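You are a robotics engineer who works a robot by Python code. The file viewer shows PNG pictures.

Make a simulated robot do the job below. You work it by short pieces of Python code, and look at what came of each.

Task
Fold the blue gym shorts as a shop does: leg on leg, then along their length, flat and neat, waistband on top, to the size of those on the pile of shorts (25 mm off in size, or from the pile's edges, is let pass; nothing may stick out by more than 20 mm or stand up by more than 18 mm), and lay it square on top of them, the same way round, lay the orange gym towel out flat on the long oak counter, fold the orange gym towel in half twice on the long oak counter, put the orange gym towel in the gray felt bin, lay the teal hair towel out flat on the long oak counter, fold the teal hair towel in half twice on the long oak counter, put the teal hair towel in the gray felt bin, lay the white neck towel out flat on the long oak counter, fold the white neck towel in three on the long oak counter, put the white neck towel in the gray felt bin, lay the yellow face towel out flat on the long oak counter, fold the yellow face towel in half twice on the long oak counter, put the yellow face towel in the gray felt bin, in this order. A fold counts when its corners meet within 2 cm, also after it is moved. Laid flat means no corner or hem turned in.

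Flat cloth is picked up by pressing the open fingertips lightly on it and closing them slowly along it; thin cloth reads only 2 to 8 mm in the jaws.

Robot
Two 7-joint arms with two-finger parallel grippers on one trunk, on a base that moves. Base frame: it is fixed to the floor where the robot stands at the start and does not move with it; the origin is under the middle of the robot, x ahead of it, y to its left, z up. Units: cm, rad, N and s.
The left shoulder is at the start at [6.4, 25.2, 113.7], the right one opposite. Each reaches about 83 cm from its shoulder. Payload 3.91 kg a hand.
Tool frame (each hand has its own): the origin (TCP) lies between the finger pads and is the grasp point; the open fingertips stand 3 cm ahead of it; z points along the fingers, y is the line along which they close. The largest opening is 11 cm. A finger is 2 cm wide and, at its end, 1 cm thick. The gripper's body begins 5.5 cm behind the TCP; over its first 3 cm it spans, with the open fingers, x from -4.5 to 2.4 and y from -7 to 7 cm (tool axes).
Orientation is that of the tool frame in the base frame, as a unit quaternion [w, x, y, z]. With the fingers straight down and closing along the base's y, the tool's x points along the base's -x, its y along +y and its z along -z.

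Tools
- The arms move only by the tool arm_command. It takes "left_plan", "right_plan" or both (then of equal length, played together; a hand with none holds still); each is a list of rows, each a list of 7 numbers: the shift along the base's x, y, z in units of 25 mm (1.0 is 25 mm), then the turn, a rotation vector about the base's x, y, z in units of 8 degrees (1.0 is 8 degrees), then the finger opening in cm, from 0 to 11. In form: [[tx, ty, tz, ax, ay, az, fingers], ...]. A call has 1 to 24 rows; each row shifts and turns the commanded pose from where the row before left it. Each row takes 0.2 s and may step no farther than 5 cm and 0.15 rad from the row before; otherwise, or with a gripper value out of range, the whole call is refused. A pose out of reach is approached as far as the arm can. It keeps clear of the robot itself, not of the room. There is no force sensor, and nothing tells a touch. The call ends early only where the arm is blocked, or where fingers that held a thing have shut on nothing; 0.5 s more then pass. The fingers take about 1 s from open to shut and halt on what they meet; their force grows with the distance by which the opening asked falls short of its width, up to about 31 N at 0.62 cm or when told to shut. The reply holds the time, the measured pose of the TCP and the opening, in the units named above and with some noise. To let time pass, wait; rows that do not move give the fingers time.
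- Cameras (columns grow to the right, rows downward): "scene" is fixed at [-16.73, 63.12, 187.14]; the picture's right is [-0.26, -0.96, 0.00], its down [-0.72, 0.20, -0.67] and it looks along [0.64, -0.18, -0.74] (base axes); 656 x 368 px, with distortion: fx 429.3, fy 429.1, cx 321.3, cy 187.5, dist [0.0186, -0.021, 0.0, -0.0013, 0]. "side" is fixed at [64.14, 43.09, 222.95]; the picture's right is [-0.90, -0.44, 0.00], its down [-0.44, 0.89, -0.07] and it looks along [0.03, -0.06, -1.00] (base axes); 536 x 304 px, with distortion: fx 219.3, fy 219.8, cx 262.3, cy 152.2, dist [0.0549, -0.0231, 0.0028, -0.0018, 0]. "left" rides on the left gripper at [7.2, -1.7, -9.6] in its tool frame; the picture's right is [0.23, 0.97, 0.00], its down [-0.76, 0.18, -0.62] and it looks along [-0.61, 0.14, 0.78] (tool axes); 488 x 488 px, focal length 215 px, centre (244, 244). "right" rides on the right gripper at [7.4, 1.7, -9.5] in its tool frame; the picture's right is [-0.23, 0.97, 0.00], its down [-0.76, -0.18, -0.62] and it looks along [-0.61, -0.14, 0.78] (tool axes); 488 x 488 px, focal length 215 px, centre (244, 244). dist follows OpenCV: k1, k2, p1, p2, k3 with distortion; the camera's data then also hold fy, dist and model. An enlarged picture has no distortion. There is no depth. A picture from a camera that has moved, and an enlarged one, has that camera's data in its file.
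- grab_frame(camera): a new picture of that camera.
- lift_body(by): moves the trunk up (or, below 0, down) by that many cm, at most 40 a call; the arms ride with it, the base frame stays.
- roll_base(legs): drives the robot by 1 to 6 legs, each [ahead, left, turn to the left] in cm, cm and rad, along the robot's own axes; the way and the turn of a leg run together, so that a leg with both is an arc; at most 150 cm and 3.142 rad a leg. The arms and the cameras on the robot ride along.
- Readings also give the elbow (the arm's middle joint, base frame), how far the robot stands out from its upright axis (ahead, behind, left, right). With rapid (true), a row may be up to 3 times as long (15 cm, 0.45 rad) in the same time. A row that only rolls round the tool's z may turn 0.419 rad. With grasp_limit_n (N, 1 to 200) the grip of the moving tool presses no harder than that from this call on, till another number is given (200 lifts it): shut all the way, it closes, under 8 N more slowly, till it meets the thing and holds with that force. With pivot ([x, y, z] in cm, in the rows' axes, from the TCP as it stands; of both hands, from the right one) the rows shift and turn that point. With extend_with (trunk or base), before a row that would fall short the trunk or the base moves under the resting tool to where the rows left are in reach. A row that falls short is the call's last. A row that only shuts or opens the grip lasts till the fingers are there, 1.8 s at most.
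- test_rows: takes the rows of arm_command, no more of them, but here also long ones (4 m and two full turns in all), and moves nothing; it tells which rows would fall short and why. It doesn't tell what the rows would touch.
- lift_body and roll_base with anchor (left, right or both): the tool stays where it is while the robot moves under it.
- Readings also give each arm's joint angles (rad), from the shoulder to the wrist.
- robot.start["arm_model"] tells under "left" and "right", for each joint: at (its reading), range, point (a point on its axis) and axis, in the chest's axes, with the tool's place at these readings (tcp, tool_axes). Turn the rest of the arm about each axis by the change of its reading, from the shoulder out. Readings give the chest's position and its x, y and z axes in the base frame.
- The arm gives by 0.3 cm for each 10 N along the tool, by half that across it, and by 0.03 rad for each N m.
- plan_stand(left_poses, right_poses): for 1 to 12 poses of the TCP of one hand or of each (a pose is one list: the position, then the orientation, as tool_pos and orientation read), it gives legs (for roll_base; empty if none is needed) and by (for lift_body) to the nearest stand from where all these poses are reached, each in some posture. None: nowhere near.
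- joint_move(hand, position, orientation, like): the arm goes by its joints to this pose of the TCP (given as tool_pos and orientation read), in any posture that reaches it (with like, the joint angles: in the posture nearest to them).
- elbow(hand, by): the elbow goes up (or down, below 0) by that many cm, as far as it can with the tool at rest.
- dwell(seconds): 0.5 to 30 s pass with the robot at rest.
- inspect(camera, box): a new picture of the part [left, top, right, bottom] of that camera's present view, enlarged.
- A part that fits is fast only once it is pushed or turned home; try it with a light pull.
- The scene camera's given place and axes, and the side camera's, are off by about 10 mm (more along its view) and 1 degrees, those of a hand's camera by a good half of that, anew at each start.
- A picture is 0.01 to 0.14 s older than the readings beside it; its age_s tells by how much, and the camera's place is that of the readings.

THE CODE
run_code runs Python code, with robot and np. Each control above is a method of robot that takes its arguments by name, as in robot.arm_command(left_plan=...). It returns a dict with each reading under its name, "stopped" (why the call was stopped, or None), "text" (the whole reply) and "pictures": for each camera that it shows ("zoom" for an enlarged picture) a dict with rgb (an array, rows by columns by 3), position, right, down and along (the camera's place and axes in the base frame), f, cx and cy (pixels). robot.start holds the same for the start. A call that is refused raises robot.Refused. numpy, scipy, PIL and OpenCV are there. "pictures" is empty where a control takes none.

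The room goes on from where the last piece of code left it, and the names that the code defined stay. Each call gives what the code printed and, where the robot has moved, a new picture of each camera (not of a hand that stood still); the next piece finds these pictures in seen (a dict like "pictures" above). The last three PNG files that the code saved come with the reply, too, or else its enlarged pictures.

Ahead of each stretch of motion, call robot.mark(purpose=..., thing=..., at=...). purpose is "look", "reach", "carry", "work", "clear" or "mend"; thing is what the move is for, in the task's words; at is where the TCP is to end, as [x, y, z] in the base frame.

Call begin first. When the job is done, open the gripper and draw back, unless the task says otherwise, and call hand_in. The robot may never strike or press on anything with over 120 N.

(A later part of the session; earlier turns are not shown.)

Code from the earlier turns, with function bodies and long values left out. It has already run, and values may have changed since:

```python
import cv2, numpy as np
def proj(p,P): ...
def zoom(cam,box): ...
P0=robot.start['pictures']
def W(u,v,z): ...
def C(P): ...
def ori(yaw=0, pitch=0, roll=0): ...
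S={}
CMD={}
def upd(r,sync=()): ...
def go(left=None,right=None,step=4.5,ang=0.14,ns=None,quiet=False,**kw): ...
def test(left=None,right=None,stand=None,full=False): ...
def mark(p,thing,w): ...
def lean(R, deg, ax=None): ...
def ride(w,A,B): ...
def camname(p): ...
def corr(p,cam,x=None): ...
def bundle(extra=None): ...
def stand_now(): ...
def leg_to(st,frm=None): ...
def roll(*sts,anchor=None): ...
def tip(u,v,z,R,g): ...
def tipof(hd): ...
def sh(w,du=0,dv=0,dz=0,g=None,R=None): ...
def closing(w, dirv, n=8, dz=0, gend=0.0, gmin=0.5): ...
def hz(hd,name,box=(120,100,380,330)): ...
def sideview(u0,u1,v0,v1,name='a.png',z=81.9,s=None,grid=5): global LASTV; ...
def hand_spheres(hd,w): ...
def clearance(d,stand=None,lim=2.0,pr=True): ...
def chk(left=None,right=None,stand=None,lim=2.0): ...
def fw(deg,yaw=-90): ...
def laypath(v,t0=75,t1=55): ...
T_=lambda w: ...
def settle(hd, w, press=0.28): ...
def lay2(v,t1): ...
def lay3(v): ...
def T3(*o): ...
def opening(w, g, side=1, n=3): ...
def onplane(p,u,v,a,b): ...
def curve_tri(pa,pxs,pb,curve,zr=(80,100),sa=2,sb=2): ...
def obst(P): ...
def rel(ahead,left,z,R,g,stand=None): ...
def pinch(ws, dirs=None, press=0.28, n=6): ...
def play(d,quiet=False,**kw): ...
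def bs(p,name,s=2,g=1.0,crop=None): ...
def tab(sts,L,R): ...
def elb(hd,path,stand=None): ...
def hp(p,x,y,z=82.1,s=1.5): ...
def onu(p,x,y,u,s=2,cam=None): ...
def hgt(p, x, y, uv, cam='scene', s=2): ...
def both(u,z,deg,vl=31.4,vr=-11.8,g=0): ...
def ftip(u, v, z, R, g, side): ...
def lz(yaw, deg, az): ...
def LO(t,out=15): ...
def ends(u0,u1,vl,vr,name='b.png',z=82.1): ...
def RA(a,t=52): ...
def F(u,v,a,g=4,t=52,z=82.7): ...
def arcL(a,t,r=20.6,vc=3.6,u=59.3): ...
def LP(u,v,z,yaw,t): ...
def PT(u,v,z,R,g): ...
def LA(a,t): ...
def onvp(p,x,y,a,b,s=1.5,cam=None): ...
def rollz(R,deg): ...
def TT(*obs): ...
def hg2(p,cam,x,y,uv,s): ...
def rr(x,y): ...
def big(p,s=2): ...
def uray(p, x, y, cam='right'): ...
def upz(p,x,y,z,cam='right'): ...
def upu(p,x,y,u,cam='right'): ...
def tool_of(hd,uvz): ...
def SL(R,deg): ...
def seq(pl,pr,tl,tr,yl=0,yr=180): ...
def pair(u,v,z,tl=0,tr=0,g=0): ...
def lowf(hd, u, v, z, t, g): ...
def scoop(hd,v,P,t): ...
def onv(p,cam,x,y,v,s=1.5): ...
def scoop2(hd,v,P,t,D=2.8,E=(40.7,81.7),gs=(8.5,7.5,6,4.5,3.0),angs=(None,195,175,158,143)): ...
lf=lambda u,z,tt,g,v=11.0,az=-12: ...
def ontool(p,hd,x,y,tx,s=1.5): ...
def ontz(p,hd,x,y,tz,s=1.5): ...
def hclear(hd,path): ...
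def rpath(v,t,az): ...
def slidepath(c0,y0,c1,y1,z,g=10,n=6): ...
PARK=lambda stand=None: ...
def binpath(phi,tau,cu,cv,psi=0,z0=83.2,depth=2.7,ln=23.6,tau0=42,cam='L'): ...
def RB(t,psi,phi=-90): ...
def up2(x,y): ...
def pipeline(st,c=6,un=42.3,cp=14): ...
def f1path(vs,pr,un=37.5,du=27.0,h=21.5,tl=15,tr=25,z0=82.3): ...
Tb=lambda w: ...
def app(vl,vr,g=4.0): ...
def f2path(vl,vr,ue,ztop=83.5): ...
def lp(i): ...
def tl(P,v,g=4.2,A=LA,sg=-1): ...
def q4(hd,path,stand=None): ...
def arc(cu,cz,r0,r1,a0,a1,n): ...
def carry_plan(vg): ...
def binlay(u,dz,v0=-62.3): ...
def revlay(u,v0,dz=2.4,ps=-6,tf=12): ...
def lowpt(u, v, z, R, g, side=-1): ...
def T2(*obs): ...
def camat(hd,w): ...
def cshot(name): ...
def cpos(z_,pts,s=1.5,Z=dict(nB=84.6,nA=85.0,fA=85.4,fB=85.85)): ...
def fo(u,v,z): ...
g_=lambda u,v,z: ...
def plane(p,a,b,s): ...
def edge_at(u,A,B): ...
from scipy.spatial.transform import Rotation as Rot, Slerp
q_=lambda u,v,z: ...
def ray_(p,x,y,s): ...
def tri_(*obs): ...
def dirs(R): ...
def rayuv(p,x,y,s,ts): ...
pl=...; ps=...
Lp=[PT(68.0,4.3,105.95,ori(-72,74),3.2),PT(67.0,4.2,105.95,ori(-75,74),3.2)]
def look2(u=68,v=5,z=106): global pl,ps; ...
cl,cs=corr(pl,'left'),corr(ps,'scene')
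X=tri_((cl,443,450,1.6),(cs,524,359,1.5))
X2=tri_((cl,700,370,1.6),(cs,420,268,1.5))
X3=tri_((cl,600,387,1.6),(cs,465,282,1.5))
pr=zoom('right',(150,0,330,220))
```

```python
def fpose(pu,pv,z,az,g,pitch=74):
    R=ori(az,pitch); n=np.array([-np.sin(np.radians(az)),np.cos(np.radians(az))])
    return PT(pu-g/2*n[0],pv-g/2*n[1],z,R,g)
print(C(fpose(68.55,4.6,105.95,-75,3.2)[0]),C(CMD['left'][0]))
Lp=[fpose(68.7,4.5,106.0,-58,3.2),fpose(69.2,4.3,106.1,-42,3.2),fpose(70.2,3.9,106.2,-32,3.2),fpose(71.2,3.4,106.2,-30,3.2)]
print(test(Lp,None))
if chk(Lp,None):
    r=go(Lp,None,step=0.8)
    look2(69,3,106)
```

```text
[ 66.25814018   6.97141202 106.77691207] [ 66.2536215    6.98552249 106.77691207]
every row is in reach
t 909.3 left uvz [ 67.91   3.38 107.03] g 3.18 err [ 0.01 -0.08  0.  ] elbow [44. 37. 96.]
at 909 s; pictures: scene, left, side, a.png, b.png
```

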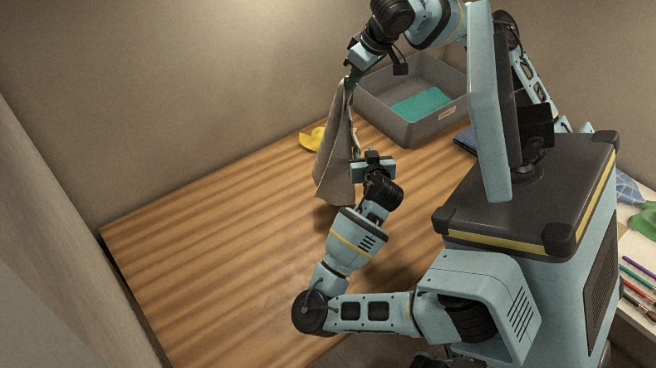

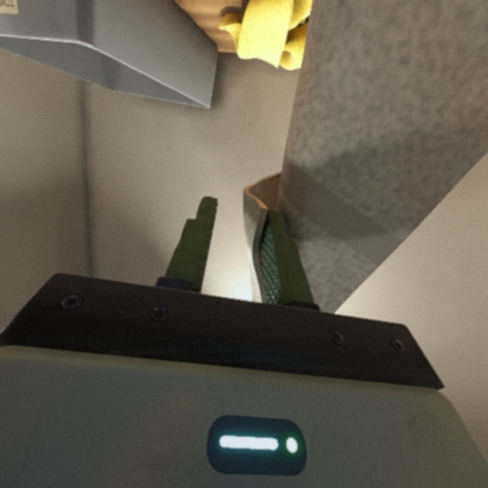

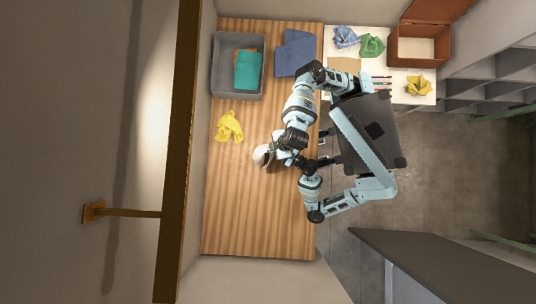

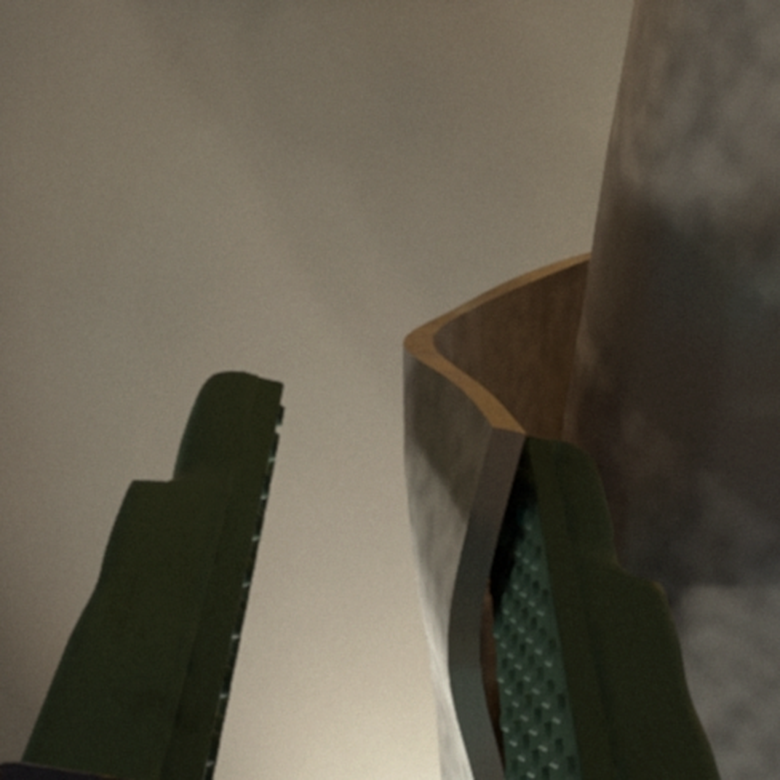

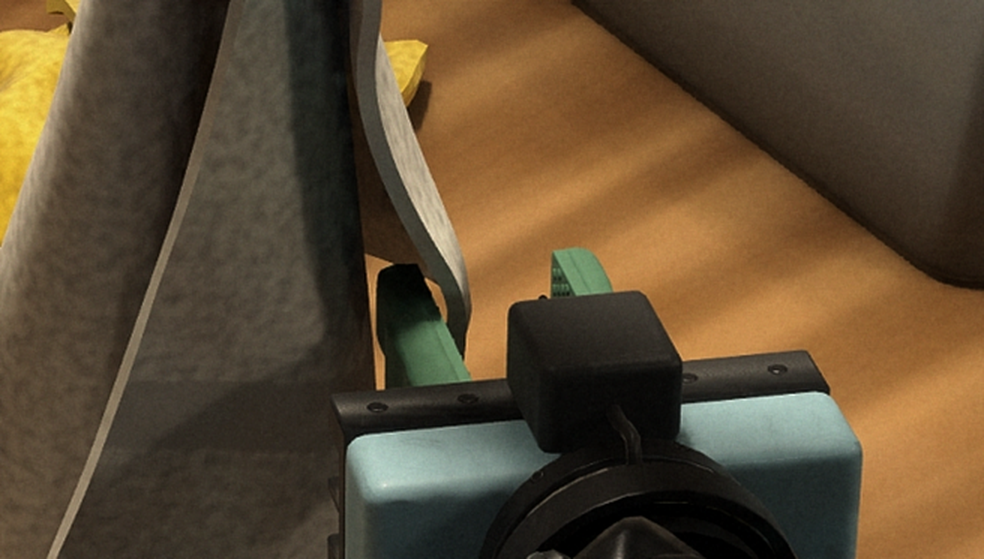

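```python
Lp=[fpose(71.2,3.4,106.2,-30,2.2),fpose(71.25,3.35,106.2,-30,1.2),fpose(71.25,3.3,106.2,-30,0.5)]
Lp+=[sh(Lp[-1],g=0)]
r=go(Lp,None)
look2(69,3,106)
```

```text
t 910.5 left uvz [ 68.69   4.5  107.03] g 0.29 err [ 0.06 -0.02  0.  ] elbow [44. 38. 96.]
at 911 s; pictures: scene, left, side, a.png, b.png
```

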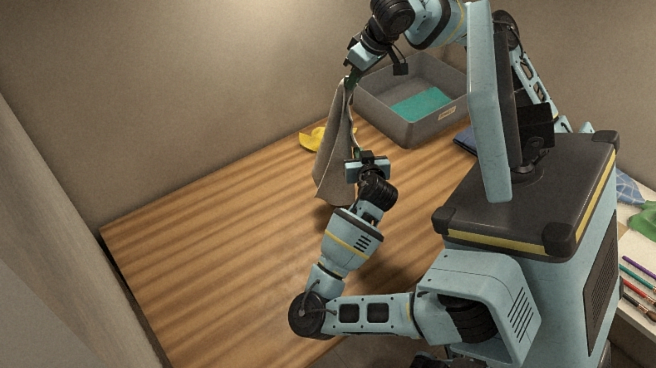

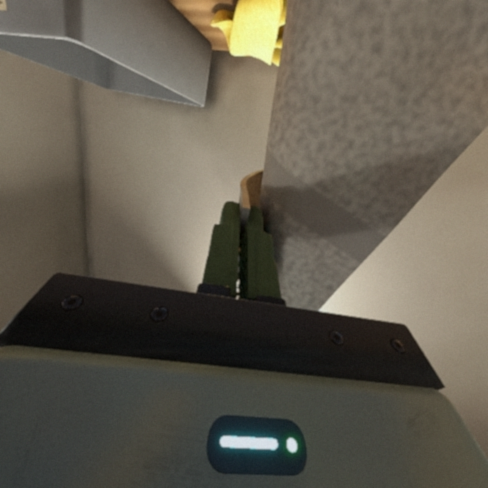

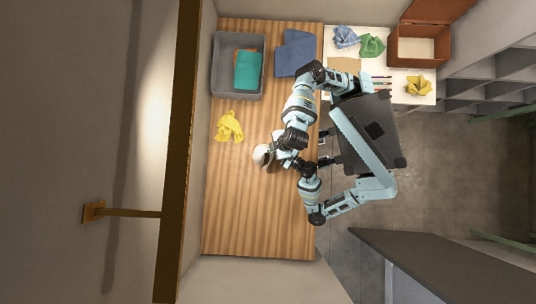

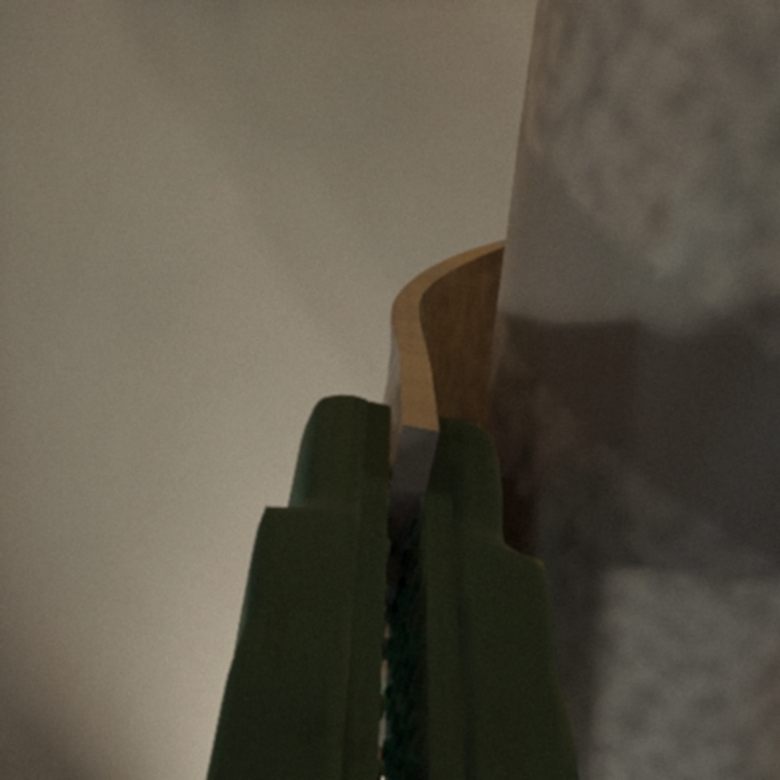

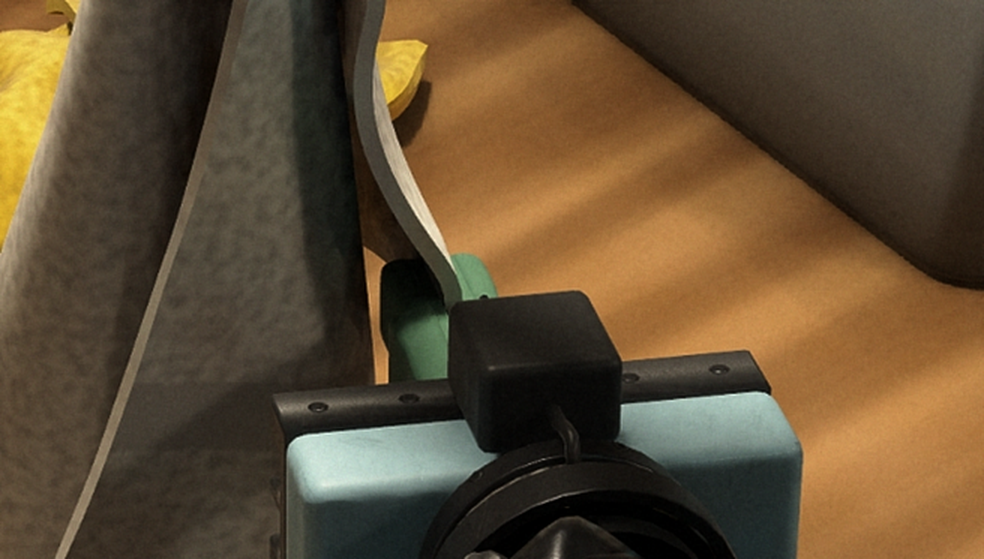

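```python
stA=(22,15,0); st0=stand_now()
Rr=lz(0,42,90); Rl=LA(0,42)
print(dirs(Rr),dirs(Rl))
fR=ride(PT(76,5.8,127,Rr,0),stA,st0); fL=ride(PT(75.3,26.0,126.2,Rl,0),stA,st0)
def interp(w0,w1,t,off=(0,0,0)):
    R=Slerp([0,1],Rot.from_matrix([w0[1],w1[1]]))(t).as_matrix()
    t0=w0[0]+3*w0[1][:,2]; t1=w1[0]+3*w1[1][:,2]
    p=t0+(t1-t0)*t+(W(*off)-W(0,0,0))
    return [p-3*R[:,2],R,w0[2]+(w1[2]-w0[2])*t]
def tdist(a,b): return round(float(np.linalg.norm(a[0]+3*a[1][:,2]-b[0]-3*b[1][:,2])),1)
L0,R0=CMD['left'],CMD['right']
Lp=[interp(L0,fL,0.2,(-3.5,1.0,-1.5)),interp(L0,fL,0.45,(-4.5,2.2,-2.0)),interp(L0,fL,0.72,(-3,2.0,-1.2)),fL]
Rp=[interp(R0,fR,t) for t in (0.2,0.45,0.72,1)]
print(tdist(L0,R0),[tdist(a,b) for a,b in zip(Lp,Rp)])
print([np.round(C(a[0]),1).tolist() for a in Lp],[np.round(C(a[0]),1).tolist() for a in Rp])
print(chk(Lp,Rp))
```

```text
{'x': array([-1., -0., -0.]), 'y': array([-0.  ,  0.74,  0.67]), 'z': array([ 0.  ,  0.67, -0.74])} {'x': array([-0.,  1., -0.]), 'y': array([0.74, 0.  , 0.67]), 'z': array([ 0.67, -0.  , -0.74])}
21.1 [19.5, 18.5, 18.6, 20.2]
[[65.1, 8.4, 110.0], [64.1, 13.0, 115.0], [65.6, 16.3, 121.5], [68.6, 17.9, 128.4]] [[72.9, 3.9, 129.8], [74.1, 1.8, 129.8], [75.4, -0.6, 129.6], [76.7, -2.9, 129.2]]
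Traceback (most recent call last):
  File "code429", line 16, in <module>
    print(chk(Lp,Rp))
          ~~~^^^^^^^
  File "code36", line 41, in chk
    c=clearance(dense(left,right,step=2.5),stand,lim)
                ~~~~~^^^^^^^^^^^^^^^^^^^^^
  File "code9", line 24, in dense
    for k in hs: out[k]+=interp(cur[k],nx[k],n); cur[k]=nx[k]
                         ~~~~~~^^^^^^^^^^^^^^^^
  File "code429", line 6, in interp
    R=Slerp([0,1],Rot.from_matrix([w0[1],w1[1]]))(t).as_matrix()
      ~~~~~~~~~~~~~~~~~~~~~~~~~~~~~~~~~~~~~~~~~~~^^^
ValueError: Interpolation times must be within the range [0, 1], both inclusive.
at 911 s; pictures: scene, side
```

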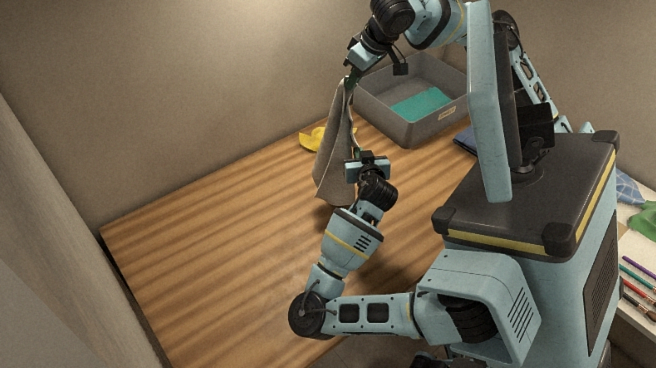

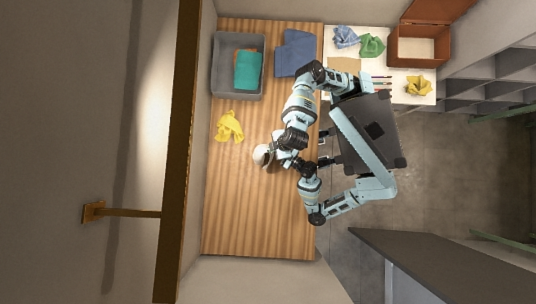

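```python
mix=interp
def interp(a,b,n):
    sl_=Slerp([0,1],Rot.from_matrix([a[1],b[1]]))
    return [[a[0]+(b[0]-a[0])*(i/n),sl_(i/n).as_matrix(),a[2]+(b[2]-a[2])*(i/n)] for i in range(1,n+1)]
import types,dis
mine={'d','az','q','c','p','w','Q','La','Ra','Rl','Rr','L0','R0','sl','X','X2','X3','cl','cs','cr','st0','dirs','ray_','tri_','Rm','Rq','Rh','Rw','wp','look2','fpose','mix','tdist','fL','fR','stA','w0','c2','q1','q2','pl','pr','ps','f','n','r','path','ims','i','a','b','x','y','z','pt','R','R_','pc','px','tz','q_','zA','zB','cA','cB','p2','rayuv','Lp','Rp','Rl2','La2','interp'}
def gl(co):
    s={i.argval for i in dis.get_instructions(co) if i.opname=='LOAD_GLOBAL'}
    for k in co.co_consts:
        if isinstance(k,types.CodeType): s|=gl(k)
    return s
for nm,fn in list(globals().items()):
    if isinstance(fn,types.FunctionType) and fn.__code__.co_filename.startswith('code') and int(fn.__code__.co_filename[4:])<359:
        hit=gl(fn.__code__)&mine
        if hit: print(nm,fn.__code__.co_filename,hit)
print(chk(Lp,Rp))
```

```text
dense code9 {'interp'}
pair code180 {'Rl', 'Rr'}
f1path code257 {'Rl'}
Tb code268 {'st0'}
True
at 911 s; pictures: scene, side
```

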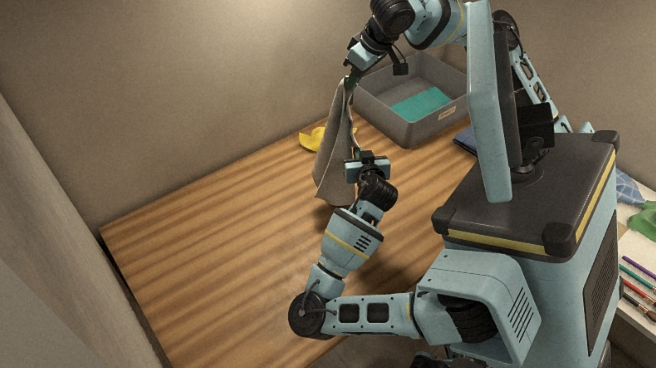

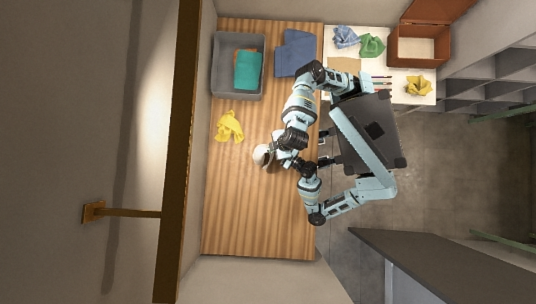

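```python
RhR,RhL=Rr,Rl
Rl=ori(0,0); Rr=ori(180,-15)
mark('work','white neck towel',Lp[-1])
r=go(Lp,Rp,step=3.0)
c=proj(P0['scene'],W(75,8,105))
ps=zoom('scene',(int(c[0]-90),int(c[1]-75),int(c[0]+90),int(c[1]+75))); bs(ps,'a.png',1.4,1.0)
sideview(58,92,-14,30,'b.png',z=120,s=18)
```

```text
t 913.6 left uvz [ 68.56  17.88 128.44] g 0.29 err [-0.01 -0.03  0.01] elbow [ 44.  40. 129.]
t 913.6 right uvz [ 76.83  -2.95 129.29] g 0.35 err [ 0.13 -0.03  0.06] elbow [ 64. -36. 127.]
at 914 s; pictures: scene, right, left, side, a.png, b.png
```

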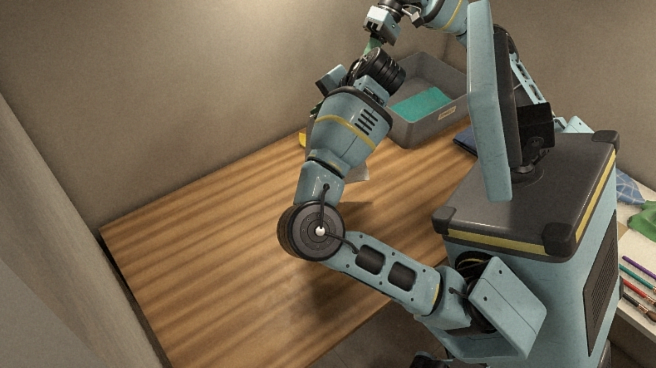

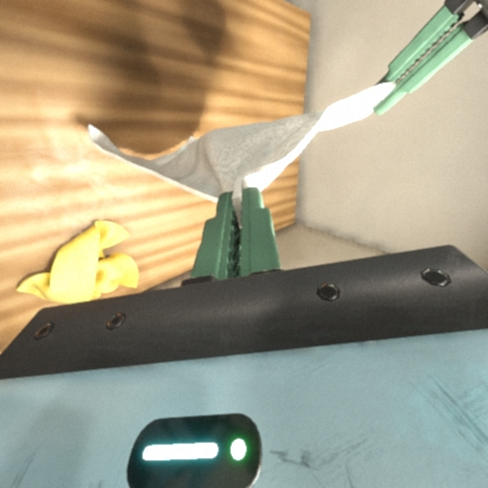

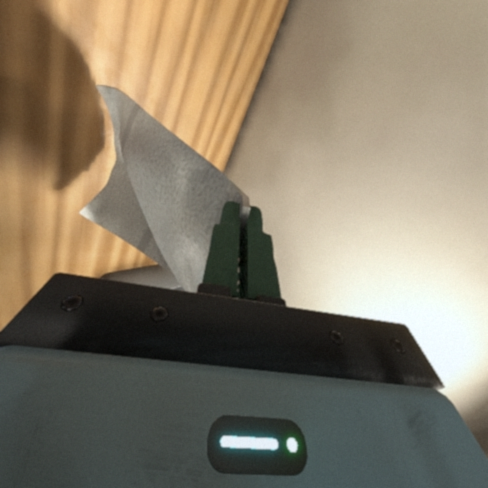

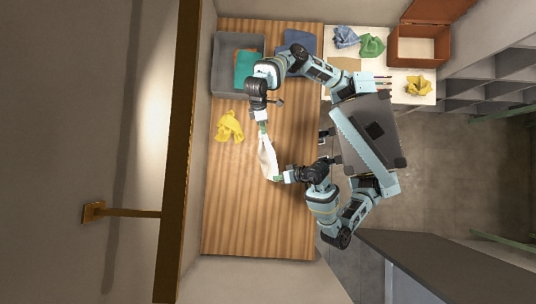

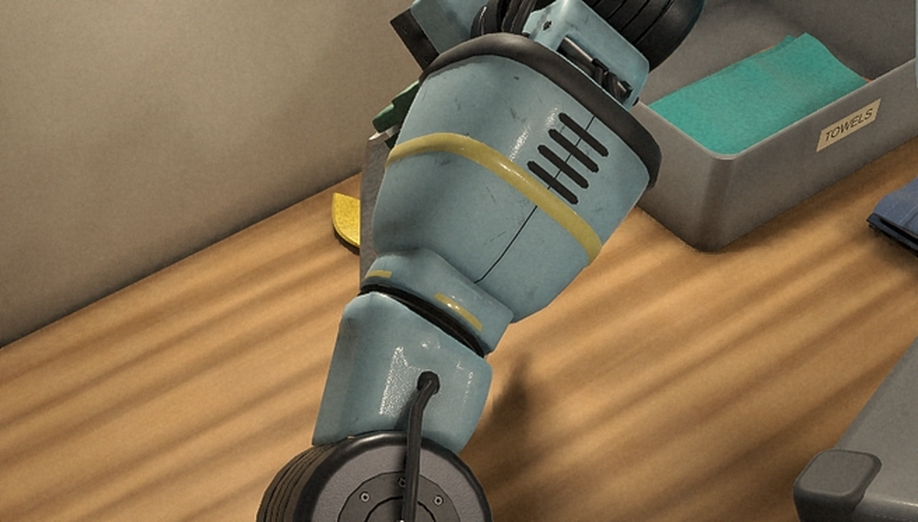

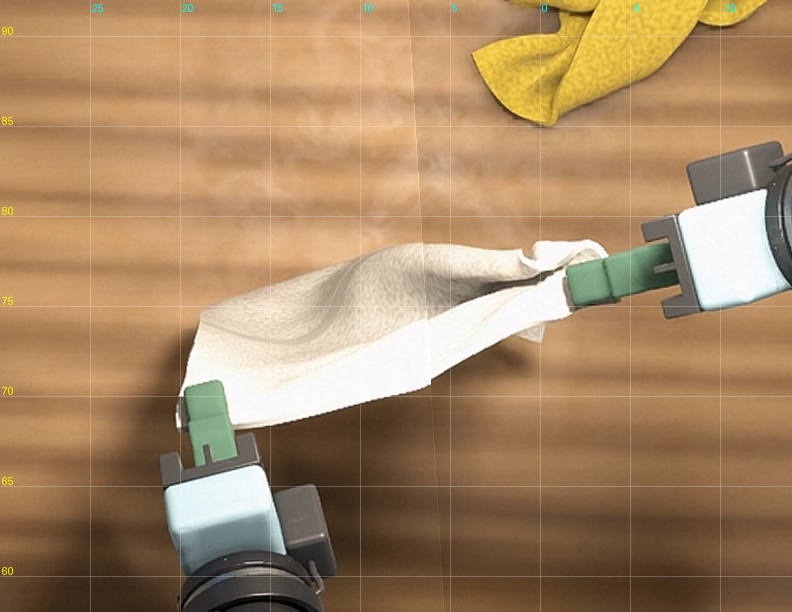

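```python
stA=(23,12,0)
def HP(u,z,vc=15,wd=21.0,tl=42,tr=42):
    return PT(u-0.7,vc+wd/2-0.2,z-0.7,LA(0,tl),0), PT(u,vc-wd/2+0.2,z,lz(0,tr,90),0)
def both(seq):
    return [a for a,b in seq],[b for a,b in seq]
print(tdist(*HP(80,120)))
seq=[HP(84,129),HP(91,129),HP(89,125.5),HP(84,120),HP(77,113),HP(70,106),HP(63,100)]
Lp,Rp=both(seq)
cur=[ride(CMD[k],stand_now(),stA) for k in ('left','right')]
print([np.round(C(x[0]),1) for x in cur])
print(test(Lp,Rp,stand=stA))
print(elb('left',Lp,stA))
```

```text
20.6
[array([ 74.3,  23. , 128.4]), array([ 77. ,   0.8, 129.2])]
left hand would fall short: row 7 (row 7: joint 4 at its end (1 is at the shoulder); short by 5.3 cm and 0.0 rad; the last pose is in reach with the trunk moved by 10.0 c | right hand would fall short: row 2, 3 (row 2: the arm is stretched; short by 5.9 cm and 0.0 rad; another posture of the arm reaches the last pose; with extend_with the ro
[[56.0, 49.0, 129.0], [58.0, 45.0, 129.0], [58.0, 48.0, 127.0], [57.0, 52.0, 126.0], [55.0, 55.0, 124.0], [55.0, 56.0, 123.0], [56.0, 54.0, 124.0]]
at 916 s; pictures: scene, side
```

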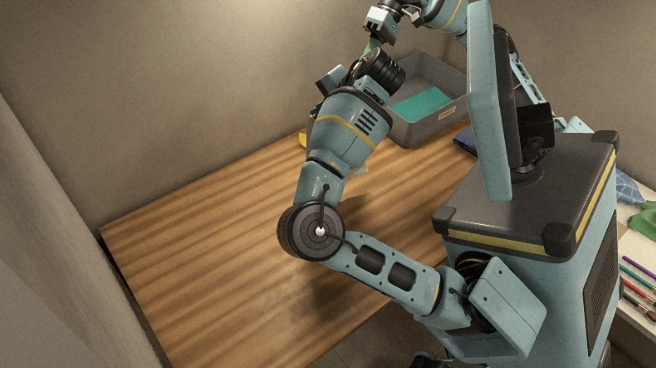

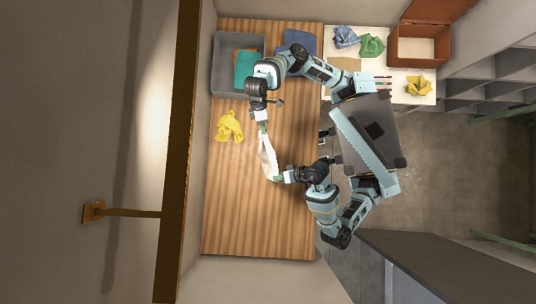

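```python
print(S['trunk travel left (down, up)'],S['chest position'])
def HP(u,z,vc=15,wd=21.2,tl=42,tr=42,yr=0,fr=0):
    Rr_=lean(lz(yr,tr,90+yr),fr) if fr else lz(yr,tr,90+yr)
    return PT(u-0.7,vc+wd/2-0.2,z-0.7,LA(0,tl),0), PT(u,vc-wd/2+0.2,z,Rr_,0)
for yr,fr,tr in [(-20,0,42),(-30,0,45),(-15,15,42),(-25,15,45)]:
    seq=[HP(84,129,yr=yr/2,fr=fr/2,tr=tr),HP(92,128.5,yr=yr,fr=fr,tr=tr),HP(89,124.5,yr=yr,fr=fr,tr=tr),HP(84,119,yr=yr/2,fr=fr/2,tr=tr),HP(77,112,tl=36),HP(70,105,tl=30)]
    Lp,Rp=both(seq); print(yr,fr,test(Lp,Rp,stand=stA))
```

```text
[-39.8, 11.7] [26.02, 5.9, 114.27]
-20 0 right hand would fall short: row 2 (row 2: the arm is stretched; short by 2.3 cm and 0.052 rad; another posture of the arm reaches the last pose; with extend_with the rob
-30 0 every row is in reach
-15 15 every row is in reach
-25 15 every row is in reach
at 919 s; pictures: scene, side
```

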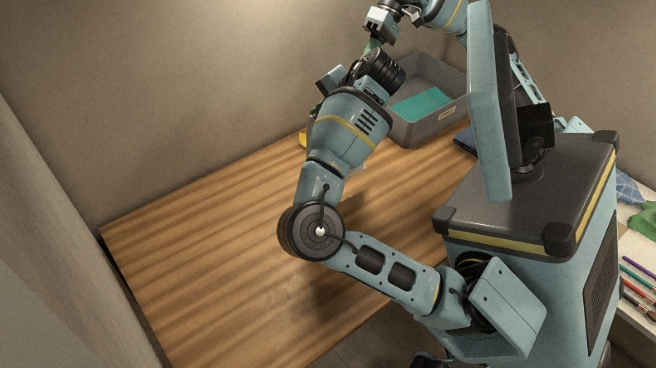

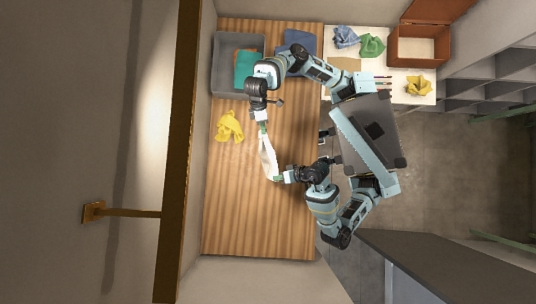

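```python
seq=[HP(84,129.5,yr=-8,fr=8,wd=20.8),HP(92,129.5,yr=-15,fr=15,wd=20.8)]
Lp,Rp=both(seq)
ok=chk(Lp,Rp,stand=stA); print(ok)
if ok:
    mark('carry','white neck towel',Lp[-1])
    roll(stA)
    print(stand_now())
    if chk(Lp,Rp):
        r=go(Lp,Rp,step=2.2)
        r=robot.dwell(seconds=1.5); upd(r)
        c=proj(P0['scene'],W(90,15,105))
        ps=zoom('scene',(int(c[0]-90),int(c[1]-75),int(c[0]+90),int(c[1]+75))); bs(ps,'a.png',1.4,1.0)
        sideview(75,108,-6,36,'b.png',z=105,s=18)
```

```text
True
t 921.5 None stand (np.float64(23.03), np.float64(11.72), np.float64(0.0)) chest [ 27.8  11.7 114.2]
left uvz [ 74.47  23.03 128.42] g 0.29 err [0. 0. 0.] elbow [ 56.  50. 129.]
right uvz [ 77.21   0.8  129.31] g 0.35 err [0. 0. 0.] elbow [ 57. -28. 127.]
(np.float64(23.03), np.float64(11.72), np.float64(0.0))
t 923.7 left uvz [ 89.28  25.16 131.01] g 0.29 err [-0.01 -0.04 -0.02] elbow [ 58.  44. 129.]
t 923.7 right uvz [ 90.9    2.9  131.49] g 0.35 err [-0.02  0.04 -0.03] elbow [ 59. -18. 129.]
at 926 s; pictures: scene, right, left, side, a.png, b.png
```

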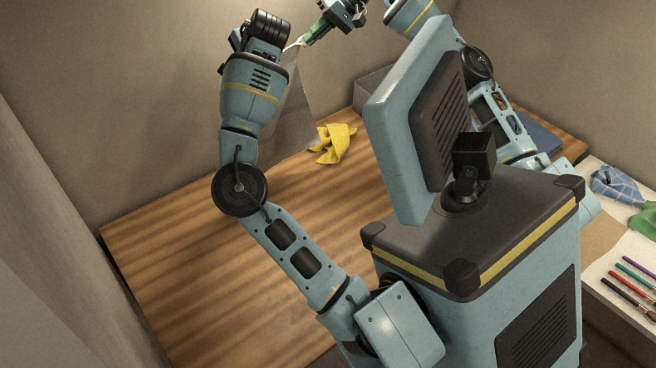

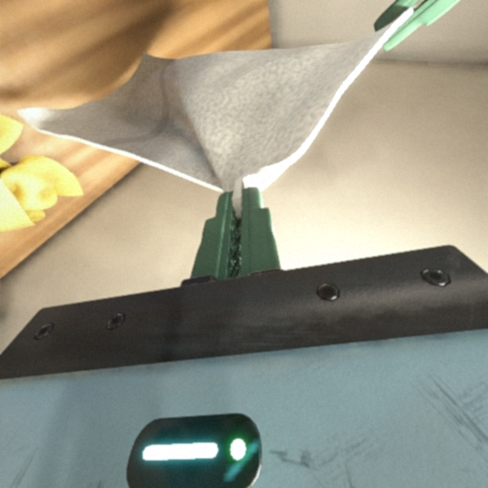

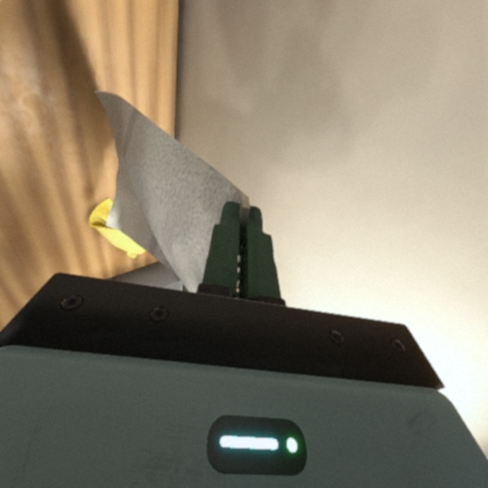

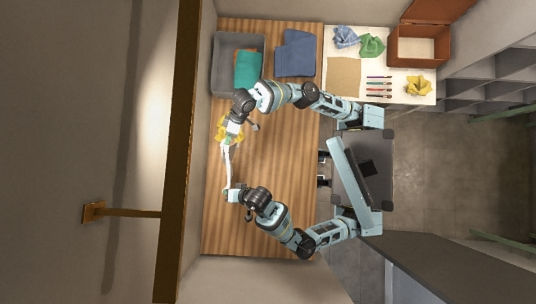

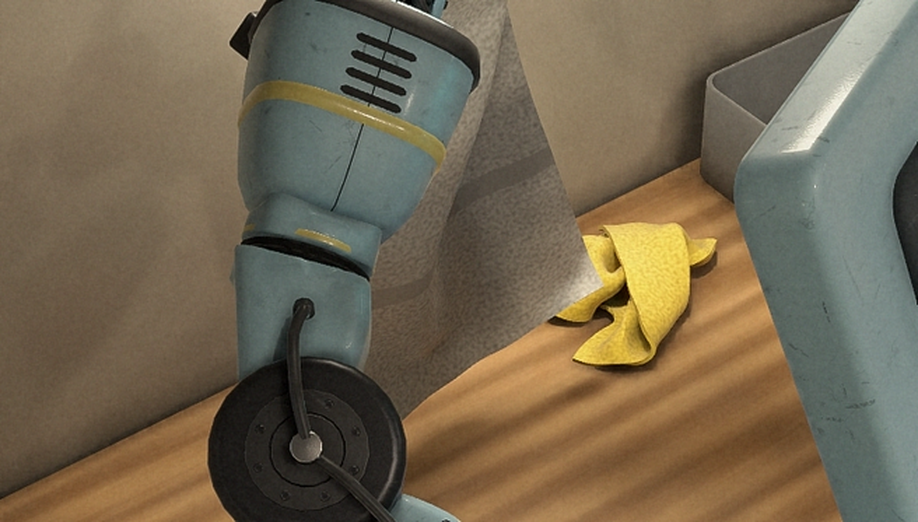

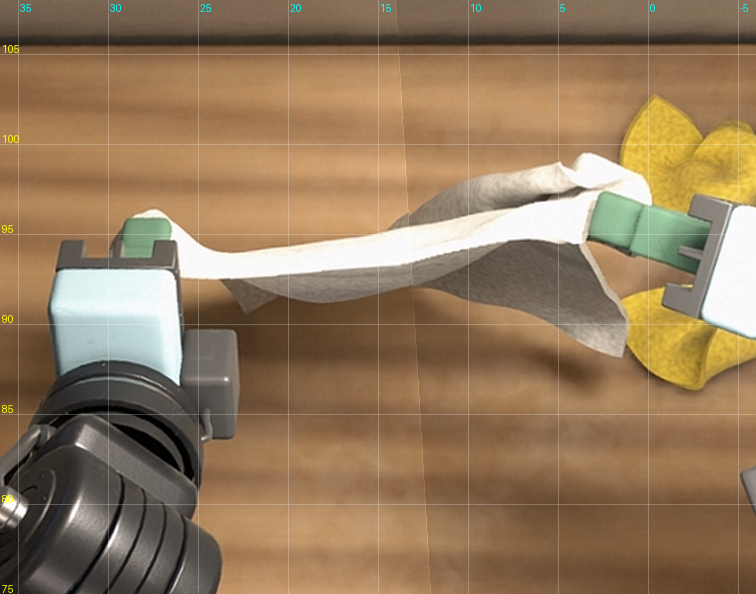

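```python
pr=zoom('right',(0,20,240,260))
print(tri_((corr(ps,'scene'),603,285,1.4),(corr(pr,'right'),*( (np.array([19,113])-np.array([0,20]))*488/240),1)))
vc=18
seq=[HP(89.5,126.5,vc=17,yr=-12,fr=12,wd=21),HP(84.5,121.3,vc=vc,yr=-8,fr=6,wd=21.2),HP(77,114,vc=vc,tl=36,wd=21.4),HP(70,107,vc=vc,tl=28,wd=21.5),HP(65.5,102.5,vc=vc,tl=24,wd=21.6)]
Lp,Rp=both(seq); print(chk(Lp,Rp), elb('left',Lp))
stB=(0,17.7,0)
seq2=[HP(65.5,102.5,vc=vc,tl=24,wd=21.6),HP(60,96.7,vc=vc,tl=34,wd=21.6),HP(55,91.5,vc=vc,wd=21.6),HP(50,86.5,vc=vc,wd=21.6),HP(45.5,83.4,vc=vc,wd=21.6)]
L2,R2=both(seq2); print(test(L2,R2,stand=stB))
```

```text
(array([89.35,  0.17, 95.05]), [0.45, 0.45])
True [[58.0, 49.0, 127.0], [56.0, 54.0, 125.0], [54.0, 57.0, 124.0], [53.0, 59.0, 123.0], [53.0, 59.0, 121.0]]
every row is in reach
at 928 s; pictures: scene, side, 2016_zoom.png
```

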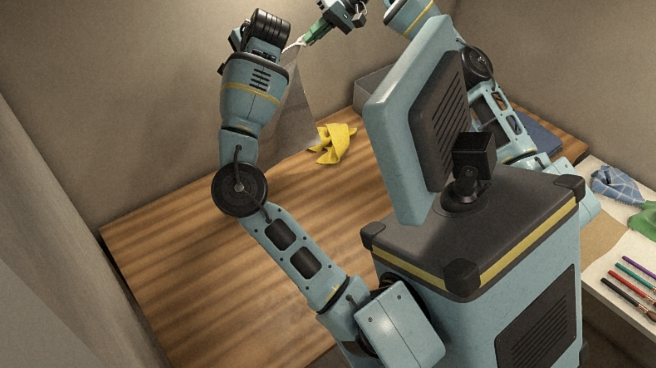

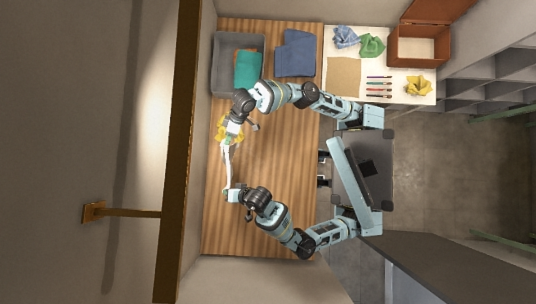

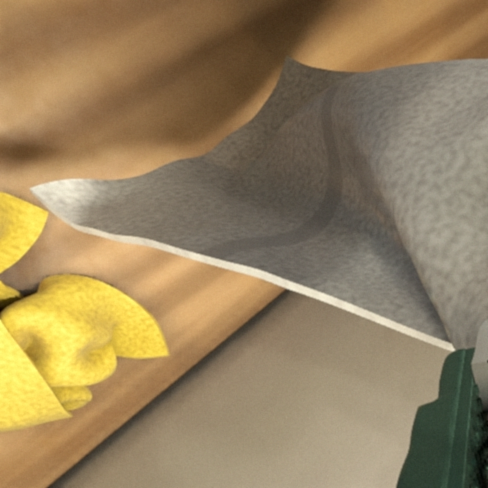

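```python
seq=[HP(91,124.5,vc=17,yr=-13,fr=12,wd=21),HP(87.5,119,vc=vc,yr=-8,fr=6,wd=21.2),HP(81,112.8,vc=vc,tl=40,wd=21.4),HP(73,105.3,vc=vc,tl=32,wd=21.5),HP(66,99,vc=vc,tl=26,wd=21.6)]
Lp,Rp=both(seq)
if chk(Lp,Rp):
    mark('carry','white neck towel',HP(45.5,83.4,vc=vc)[1])
    r=go(Lp,Rp,step=3.0)
    sideview(55,100,-2,40,'b.png',z=82,s=18)
```

```text
t 931.8 left uvz [ 63.94  28.55 100.99] g 0.29 err [-0.04 -0.05 -0.01] elbow [ 54.  59. 115.]
t 931.8 right uvz [ 65.97   5.38 101.24] g 0.34 err [-0.03 -0.02  0.01] elbow [ 54. -36. 114.]
at 932 s; pictures: scene, right, left, side, b.png
```

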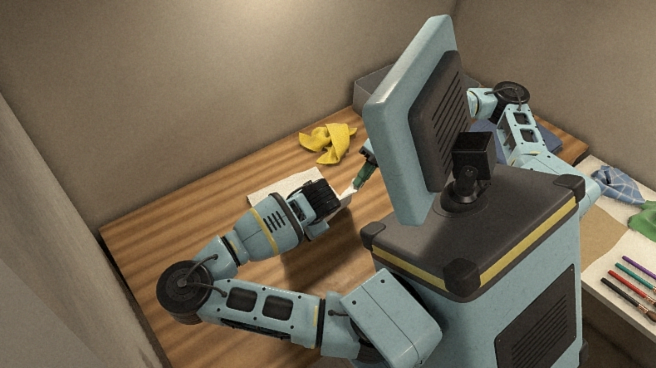

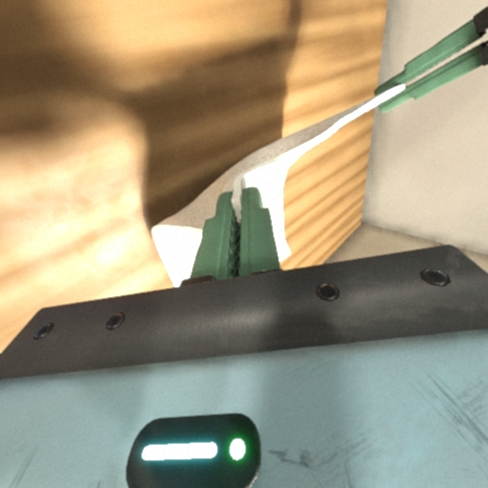

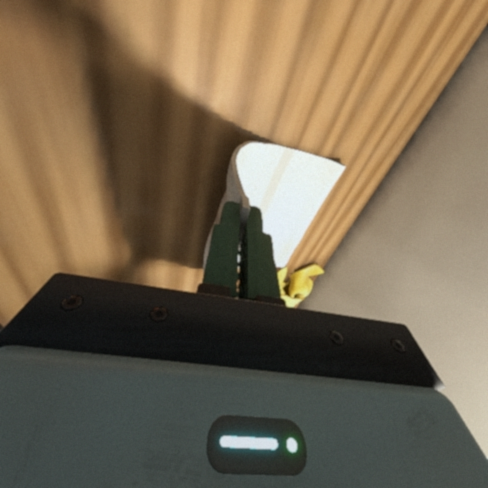

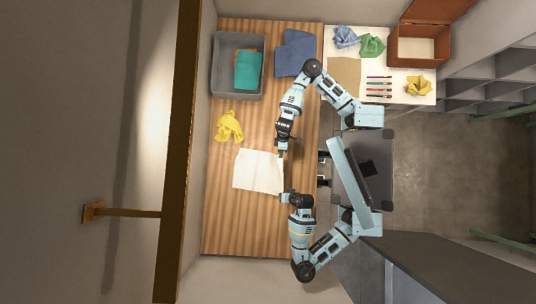

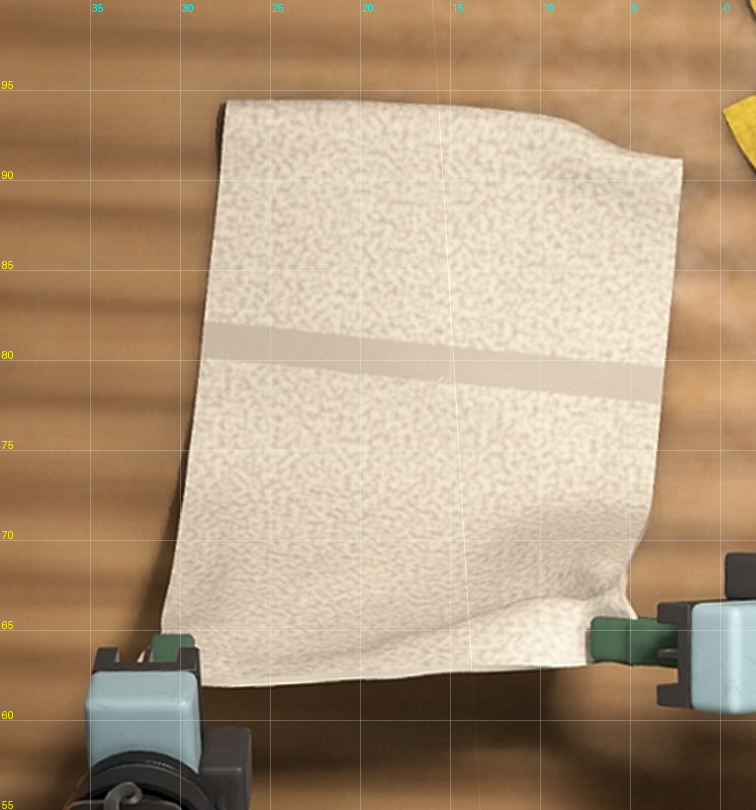

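```python
pl=zoom('left',(235,120,375,300)); bs(pl,'a.png',1.8,0.8)
c=proj(P0['scene'],W(90,15,82))
ps=zoom('scene',(int(c[0]-50),int(c[1]-30),int(c[0]+50),int(c[1]+30))); bs(ps,'b.png',1.6,1.0)
```

```text
at 933 s; pictures: a.png, b.png
```

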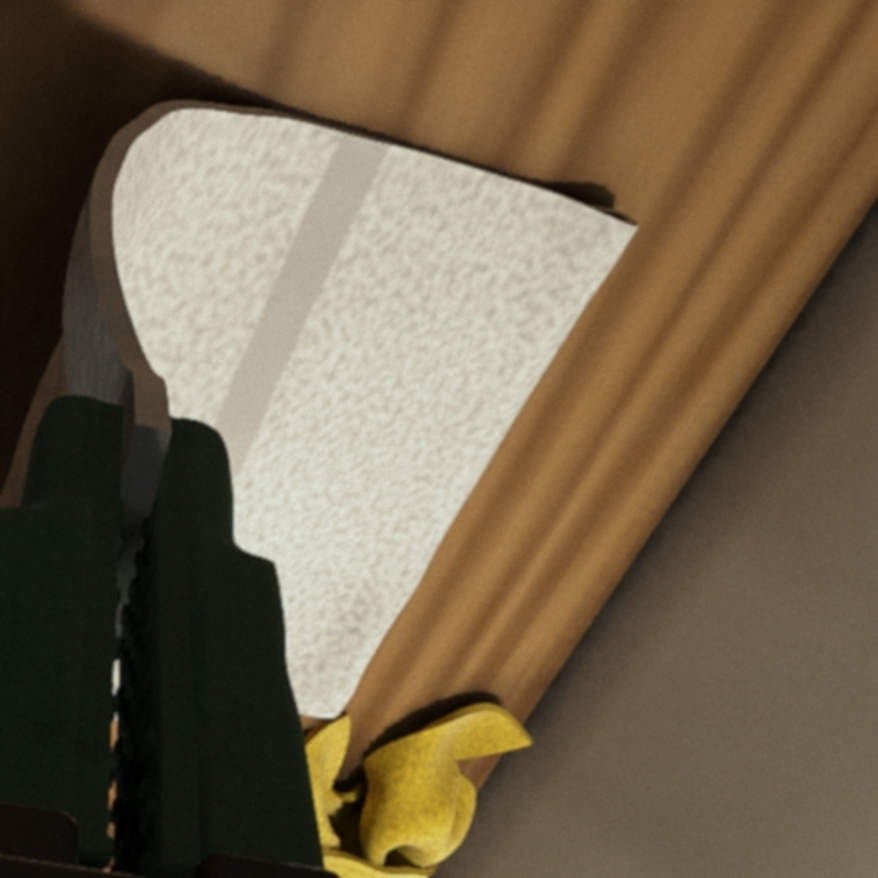

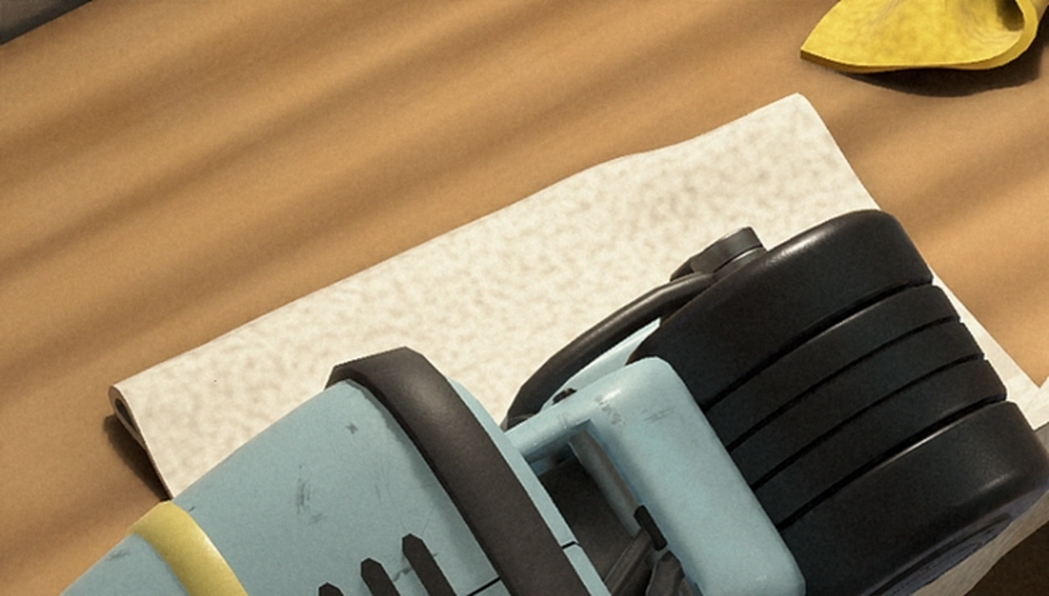

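```python
cl=corr(pl,'left')
pts=[(637,226),(390,146),(340,133),(260,115),(180,110),(130,145),(113,210),(125,290),(160,375),(168,428)]
print([np.round(hp(cl,x,y,82.05,1.8),1).tolist() for x,y in pts[:5]])
for vv in (29.3,29.8,30.3):
    P=np.array([onv(pl,'left',x,y,vv,1.8) for x,y in pts[2:]]); print(vv,np.round(P,1).tolist())
c=proj(P0['scene'],W(90,28,82))
ps2=zoom('scene',(int(c[0]-20),int(c[1]-12),int(c[0]+20),int(c[1]+12))); bs(ps2,'b.png',1.4,0.8)
pr=zoom('right',(120,180,320,300)); bs(pr,'a.png',1.6,0.6)
```

```text
[[95.4, 26.9], [82.1, 28.6], [80.0, 28.8], [77.0, 29.0], [74.4, 28.9]]
29.3 [[78.6, 29.3, 83.8], [76.3, 29.3, 83.1], [73.4, 29.3, 83.6], [70.4, 29.3, 86.9], [68.1, 29.3, 91.0], [66.7, 29.3, 94.5], [66.0, 29.3, 97.3], [65.4, 29.3, 98.7]]
29.8 [[77.1, 29.8, 85.7], [75.0, 29.8, 85.0], [72.3, 29.8, 85.5], [69.5, 29.8, 88.6], [67.4, 29.8, 92.3], [66.1, 29.8, 95.6], [65.4, 29.8, 98.2], [64.9, 29.8, 99.5]]
30.3 [[75.6, 30.3, 87.6], [73.6, 30.3, 87.0], [71.2, 30.3, 87.4], [68.6, 30.3, 90.2], [66.6, 30.3, 93.7], [65.4, 30.3, 96.7], [64.8, 30.3, 99.0], [64.3, 30.3, 100.2]]
at 933 s; pictures: b.png, a.png
```

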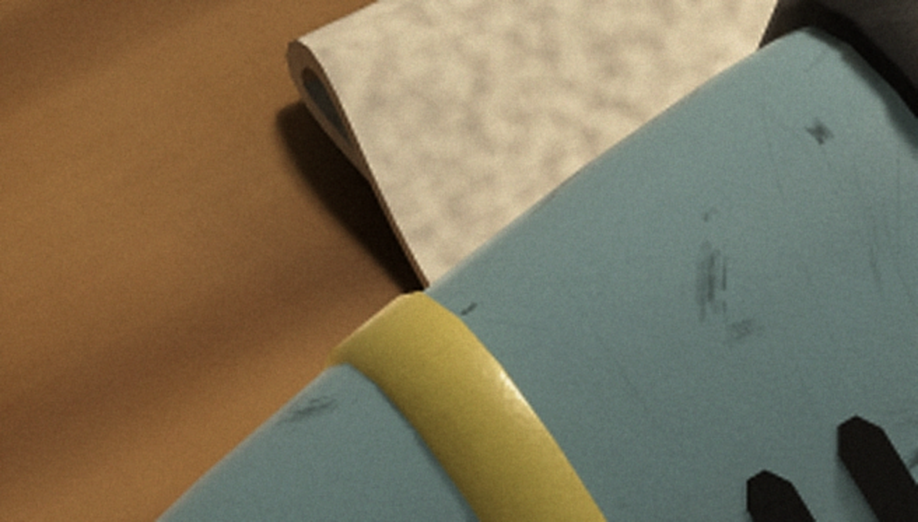

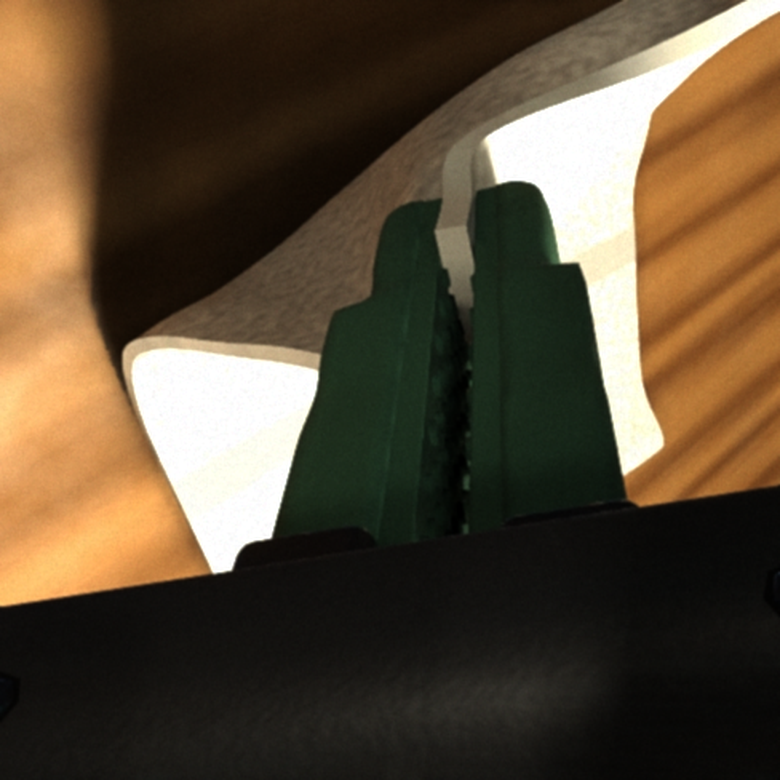

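```python
vc=19
seq=[HP(72,107,vc=18.3,tl=32,wd=21.5),HP(80,116.5,vc=18.6,tl=40,wd=21.3),HP(87,124.5,vc=vc,yr=-10,fr=10,wd=21),HP(93,130,vc=vc,yr=-20,fr=18,wd=20.8)]
Lp,Rp=both(seq)
if chk(Lp,Rp):
    mark('mend','white neck towel',Rp[-1])
    r=go(Lp,Rp,step=3.0)
    r=robot.dwell(seconds=1.5); upd(r)
    c=proj(P0['scene'],W(93,15,88))
    ps=zoom('scene',(int(c[0]-60),int(c[1]-40),int(c[0]+60),int(c[1]+40))); bs(ps,'a.png',1.4,1.0)
    pl=zoom('left',(40,40,260,260)); bs(pl,'b.png',1.5,1.0)
    pr=zoom('right',(0,0,240,240)); bs(pr,'c.png',1.5,1.0)
```

```text
t 936.2 left uvz [ 90.29  29.18 131.54] g 0.29 err [ 0.   -0.02  0.01] elbow [ 58.  46. 129.]
t 936.2 right uvz [ 91.56   6.81 131.9 ] g 0.34 err [-0.09 -0.1  -0.01] elbow [ 59. -17. 128.]
at 939 s; pictures: scene, right, left, side, a.png, b.png, c.png
```

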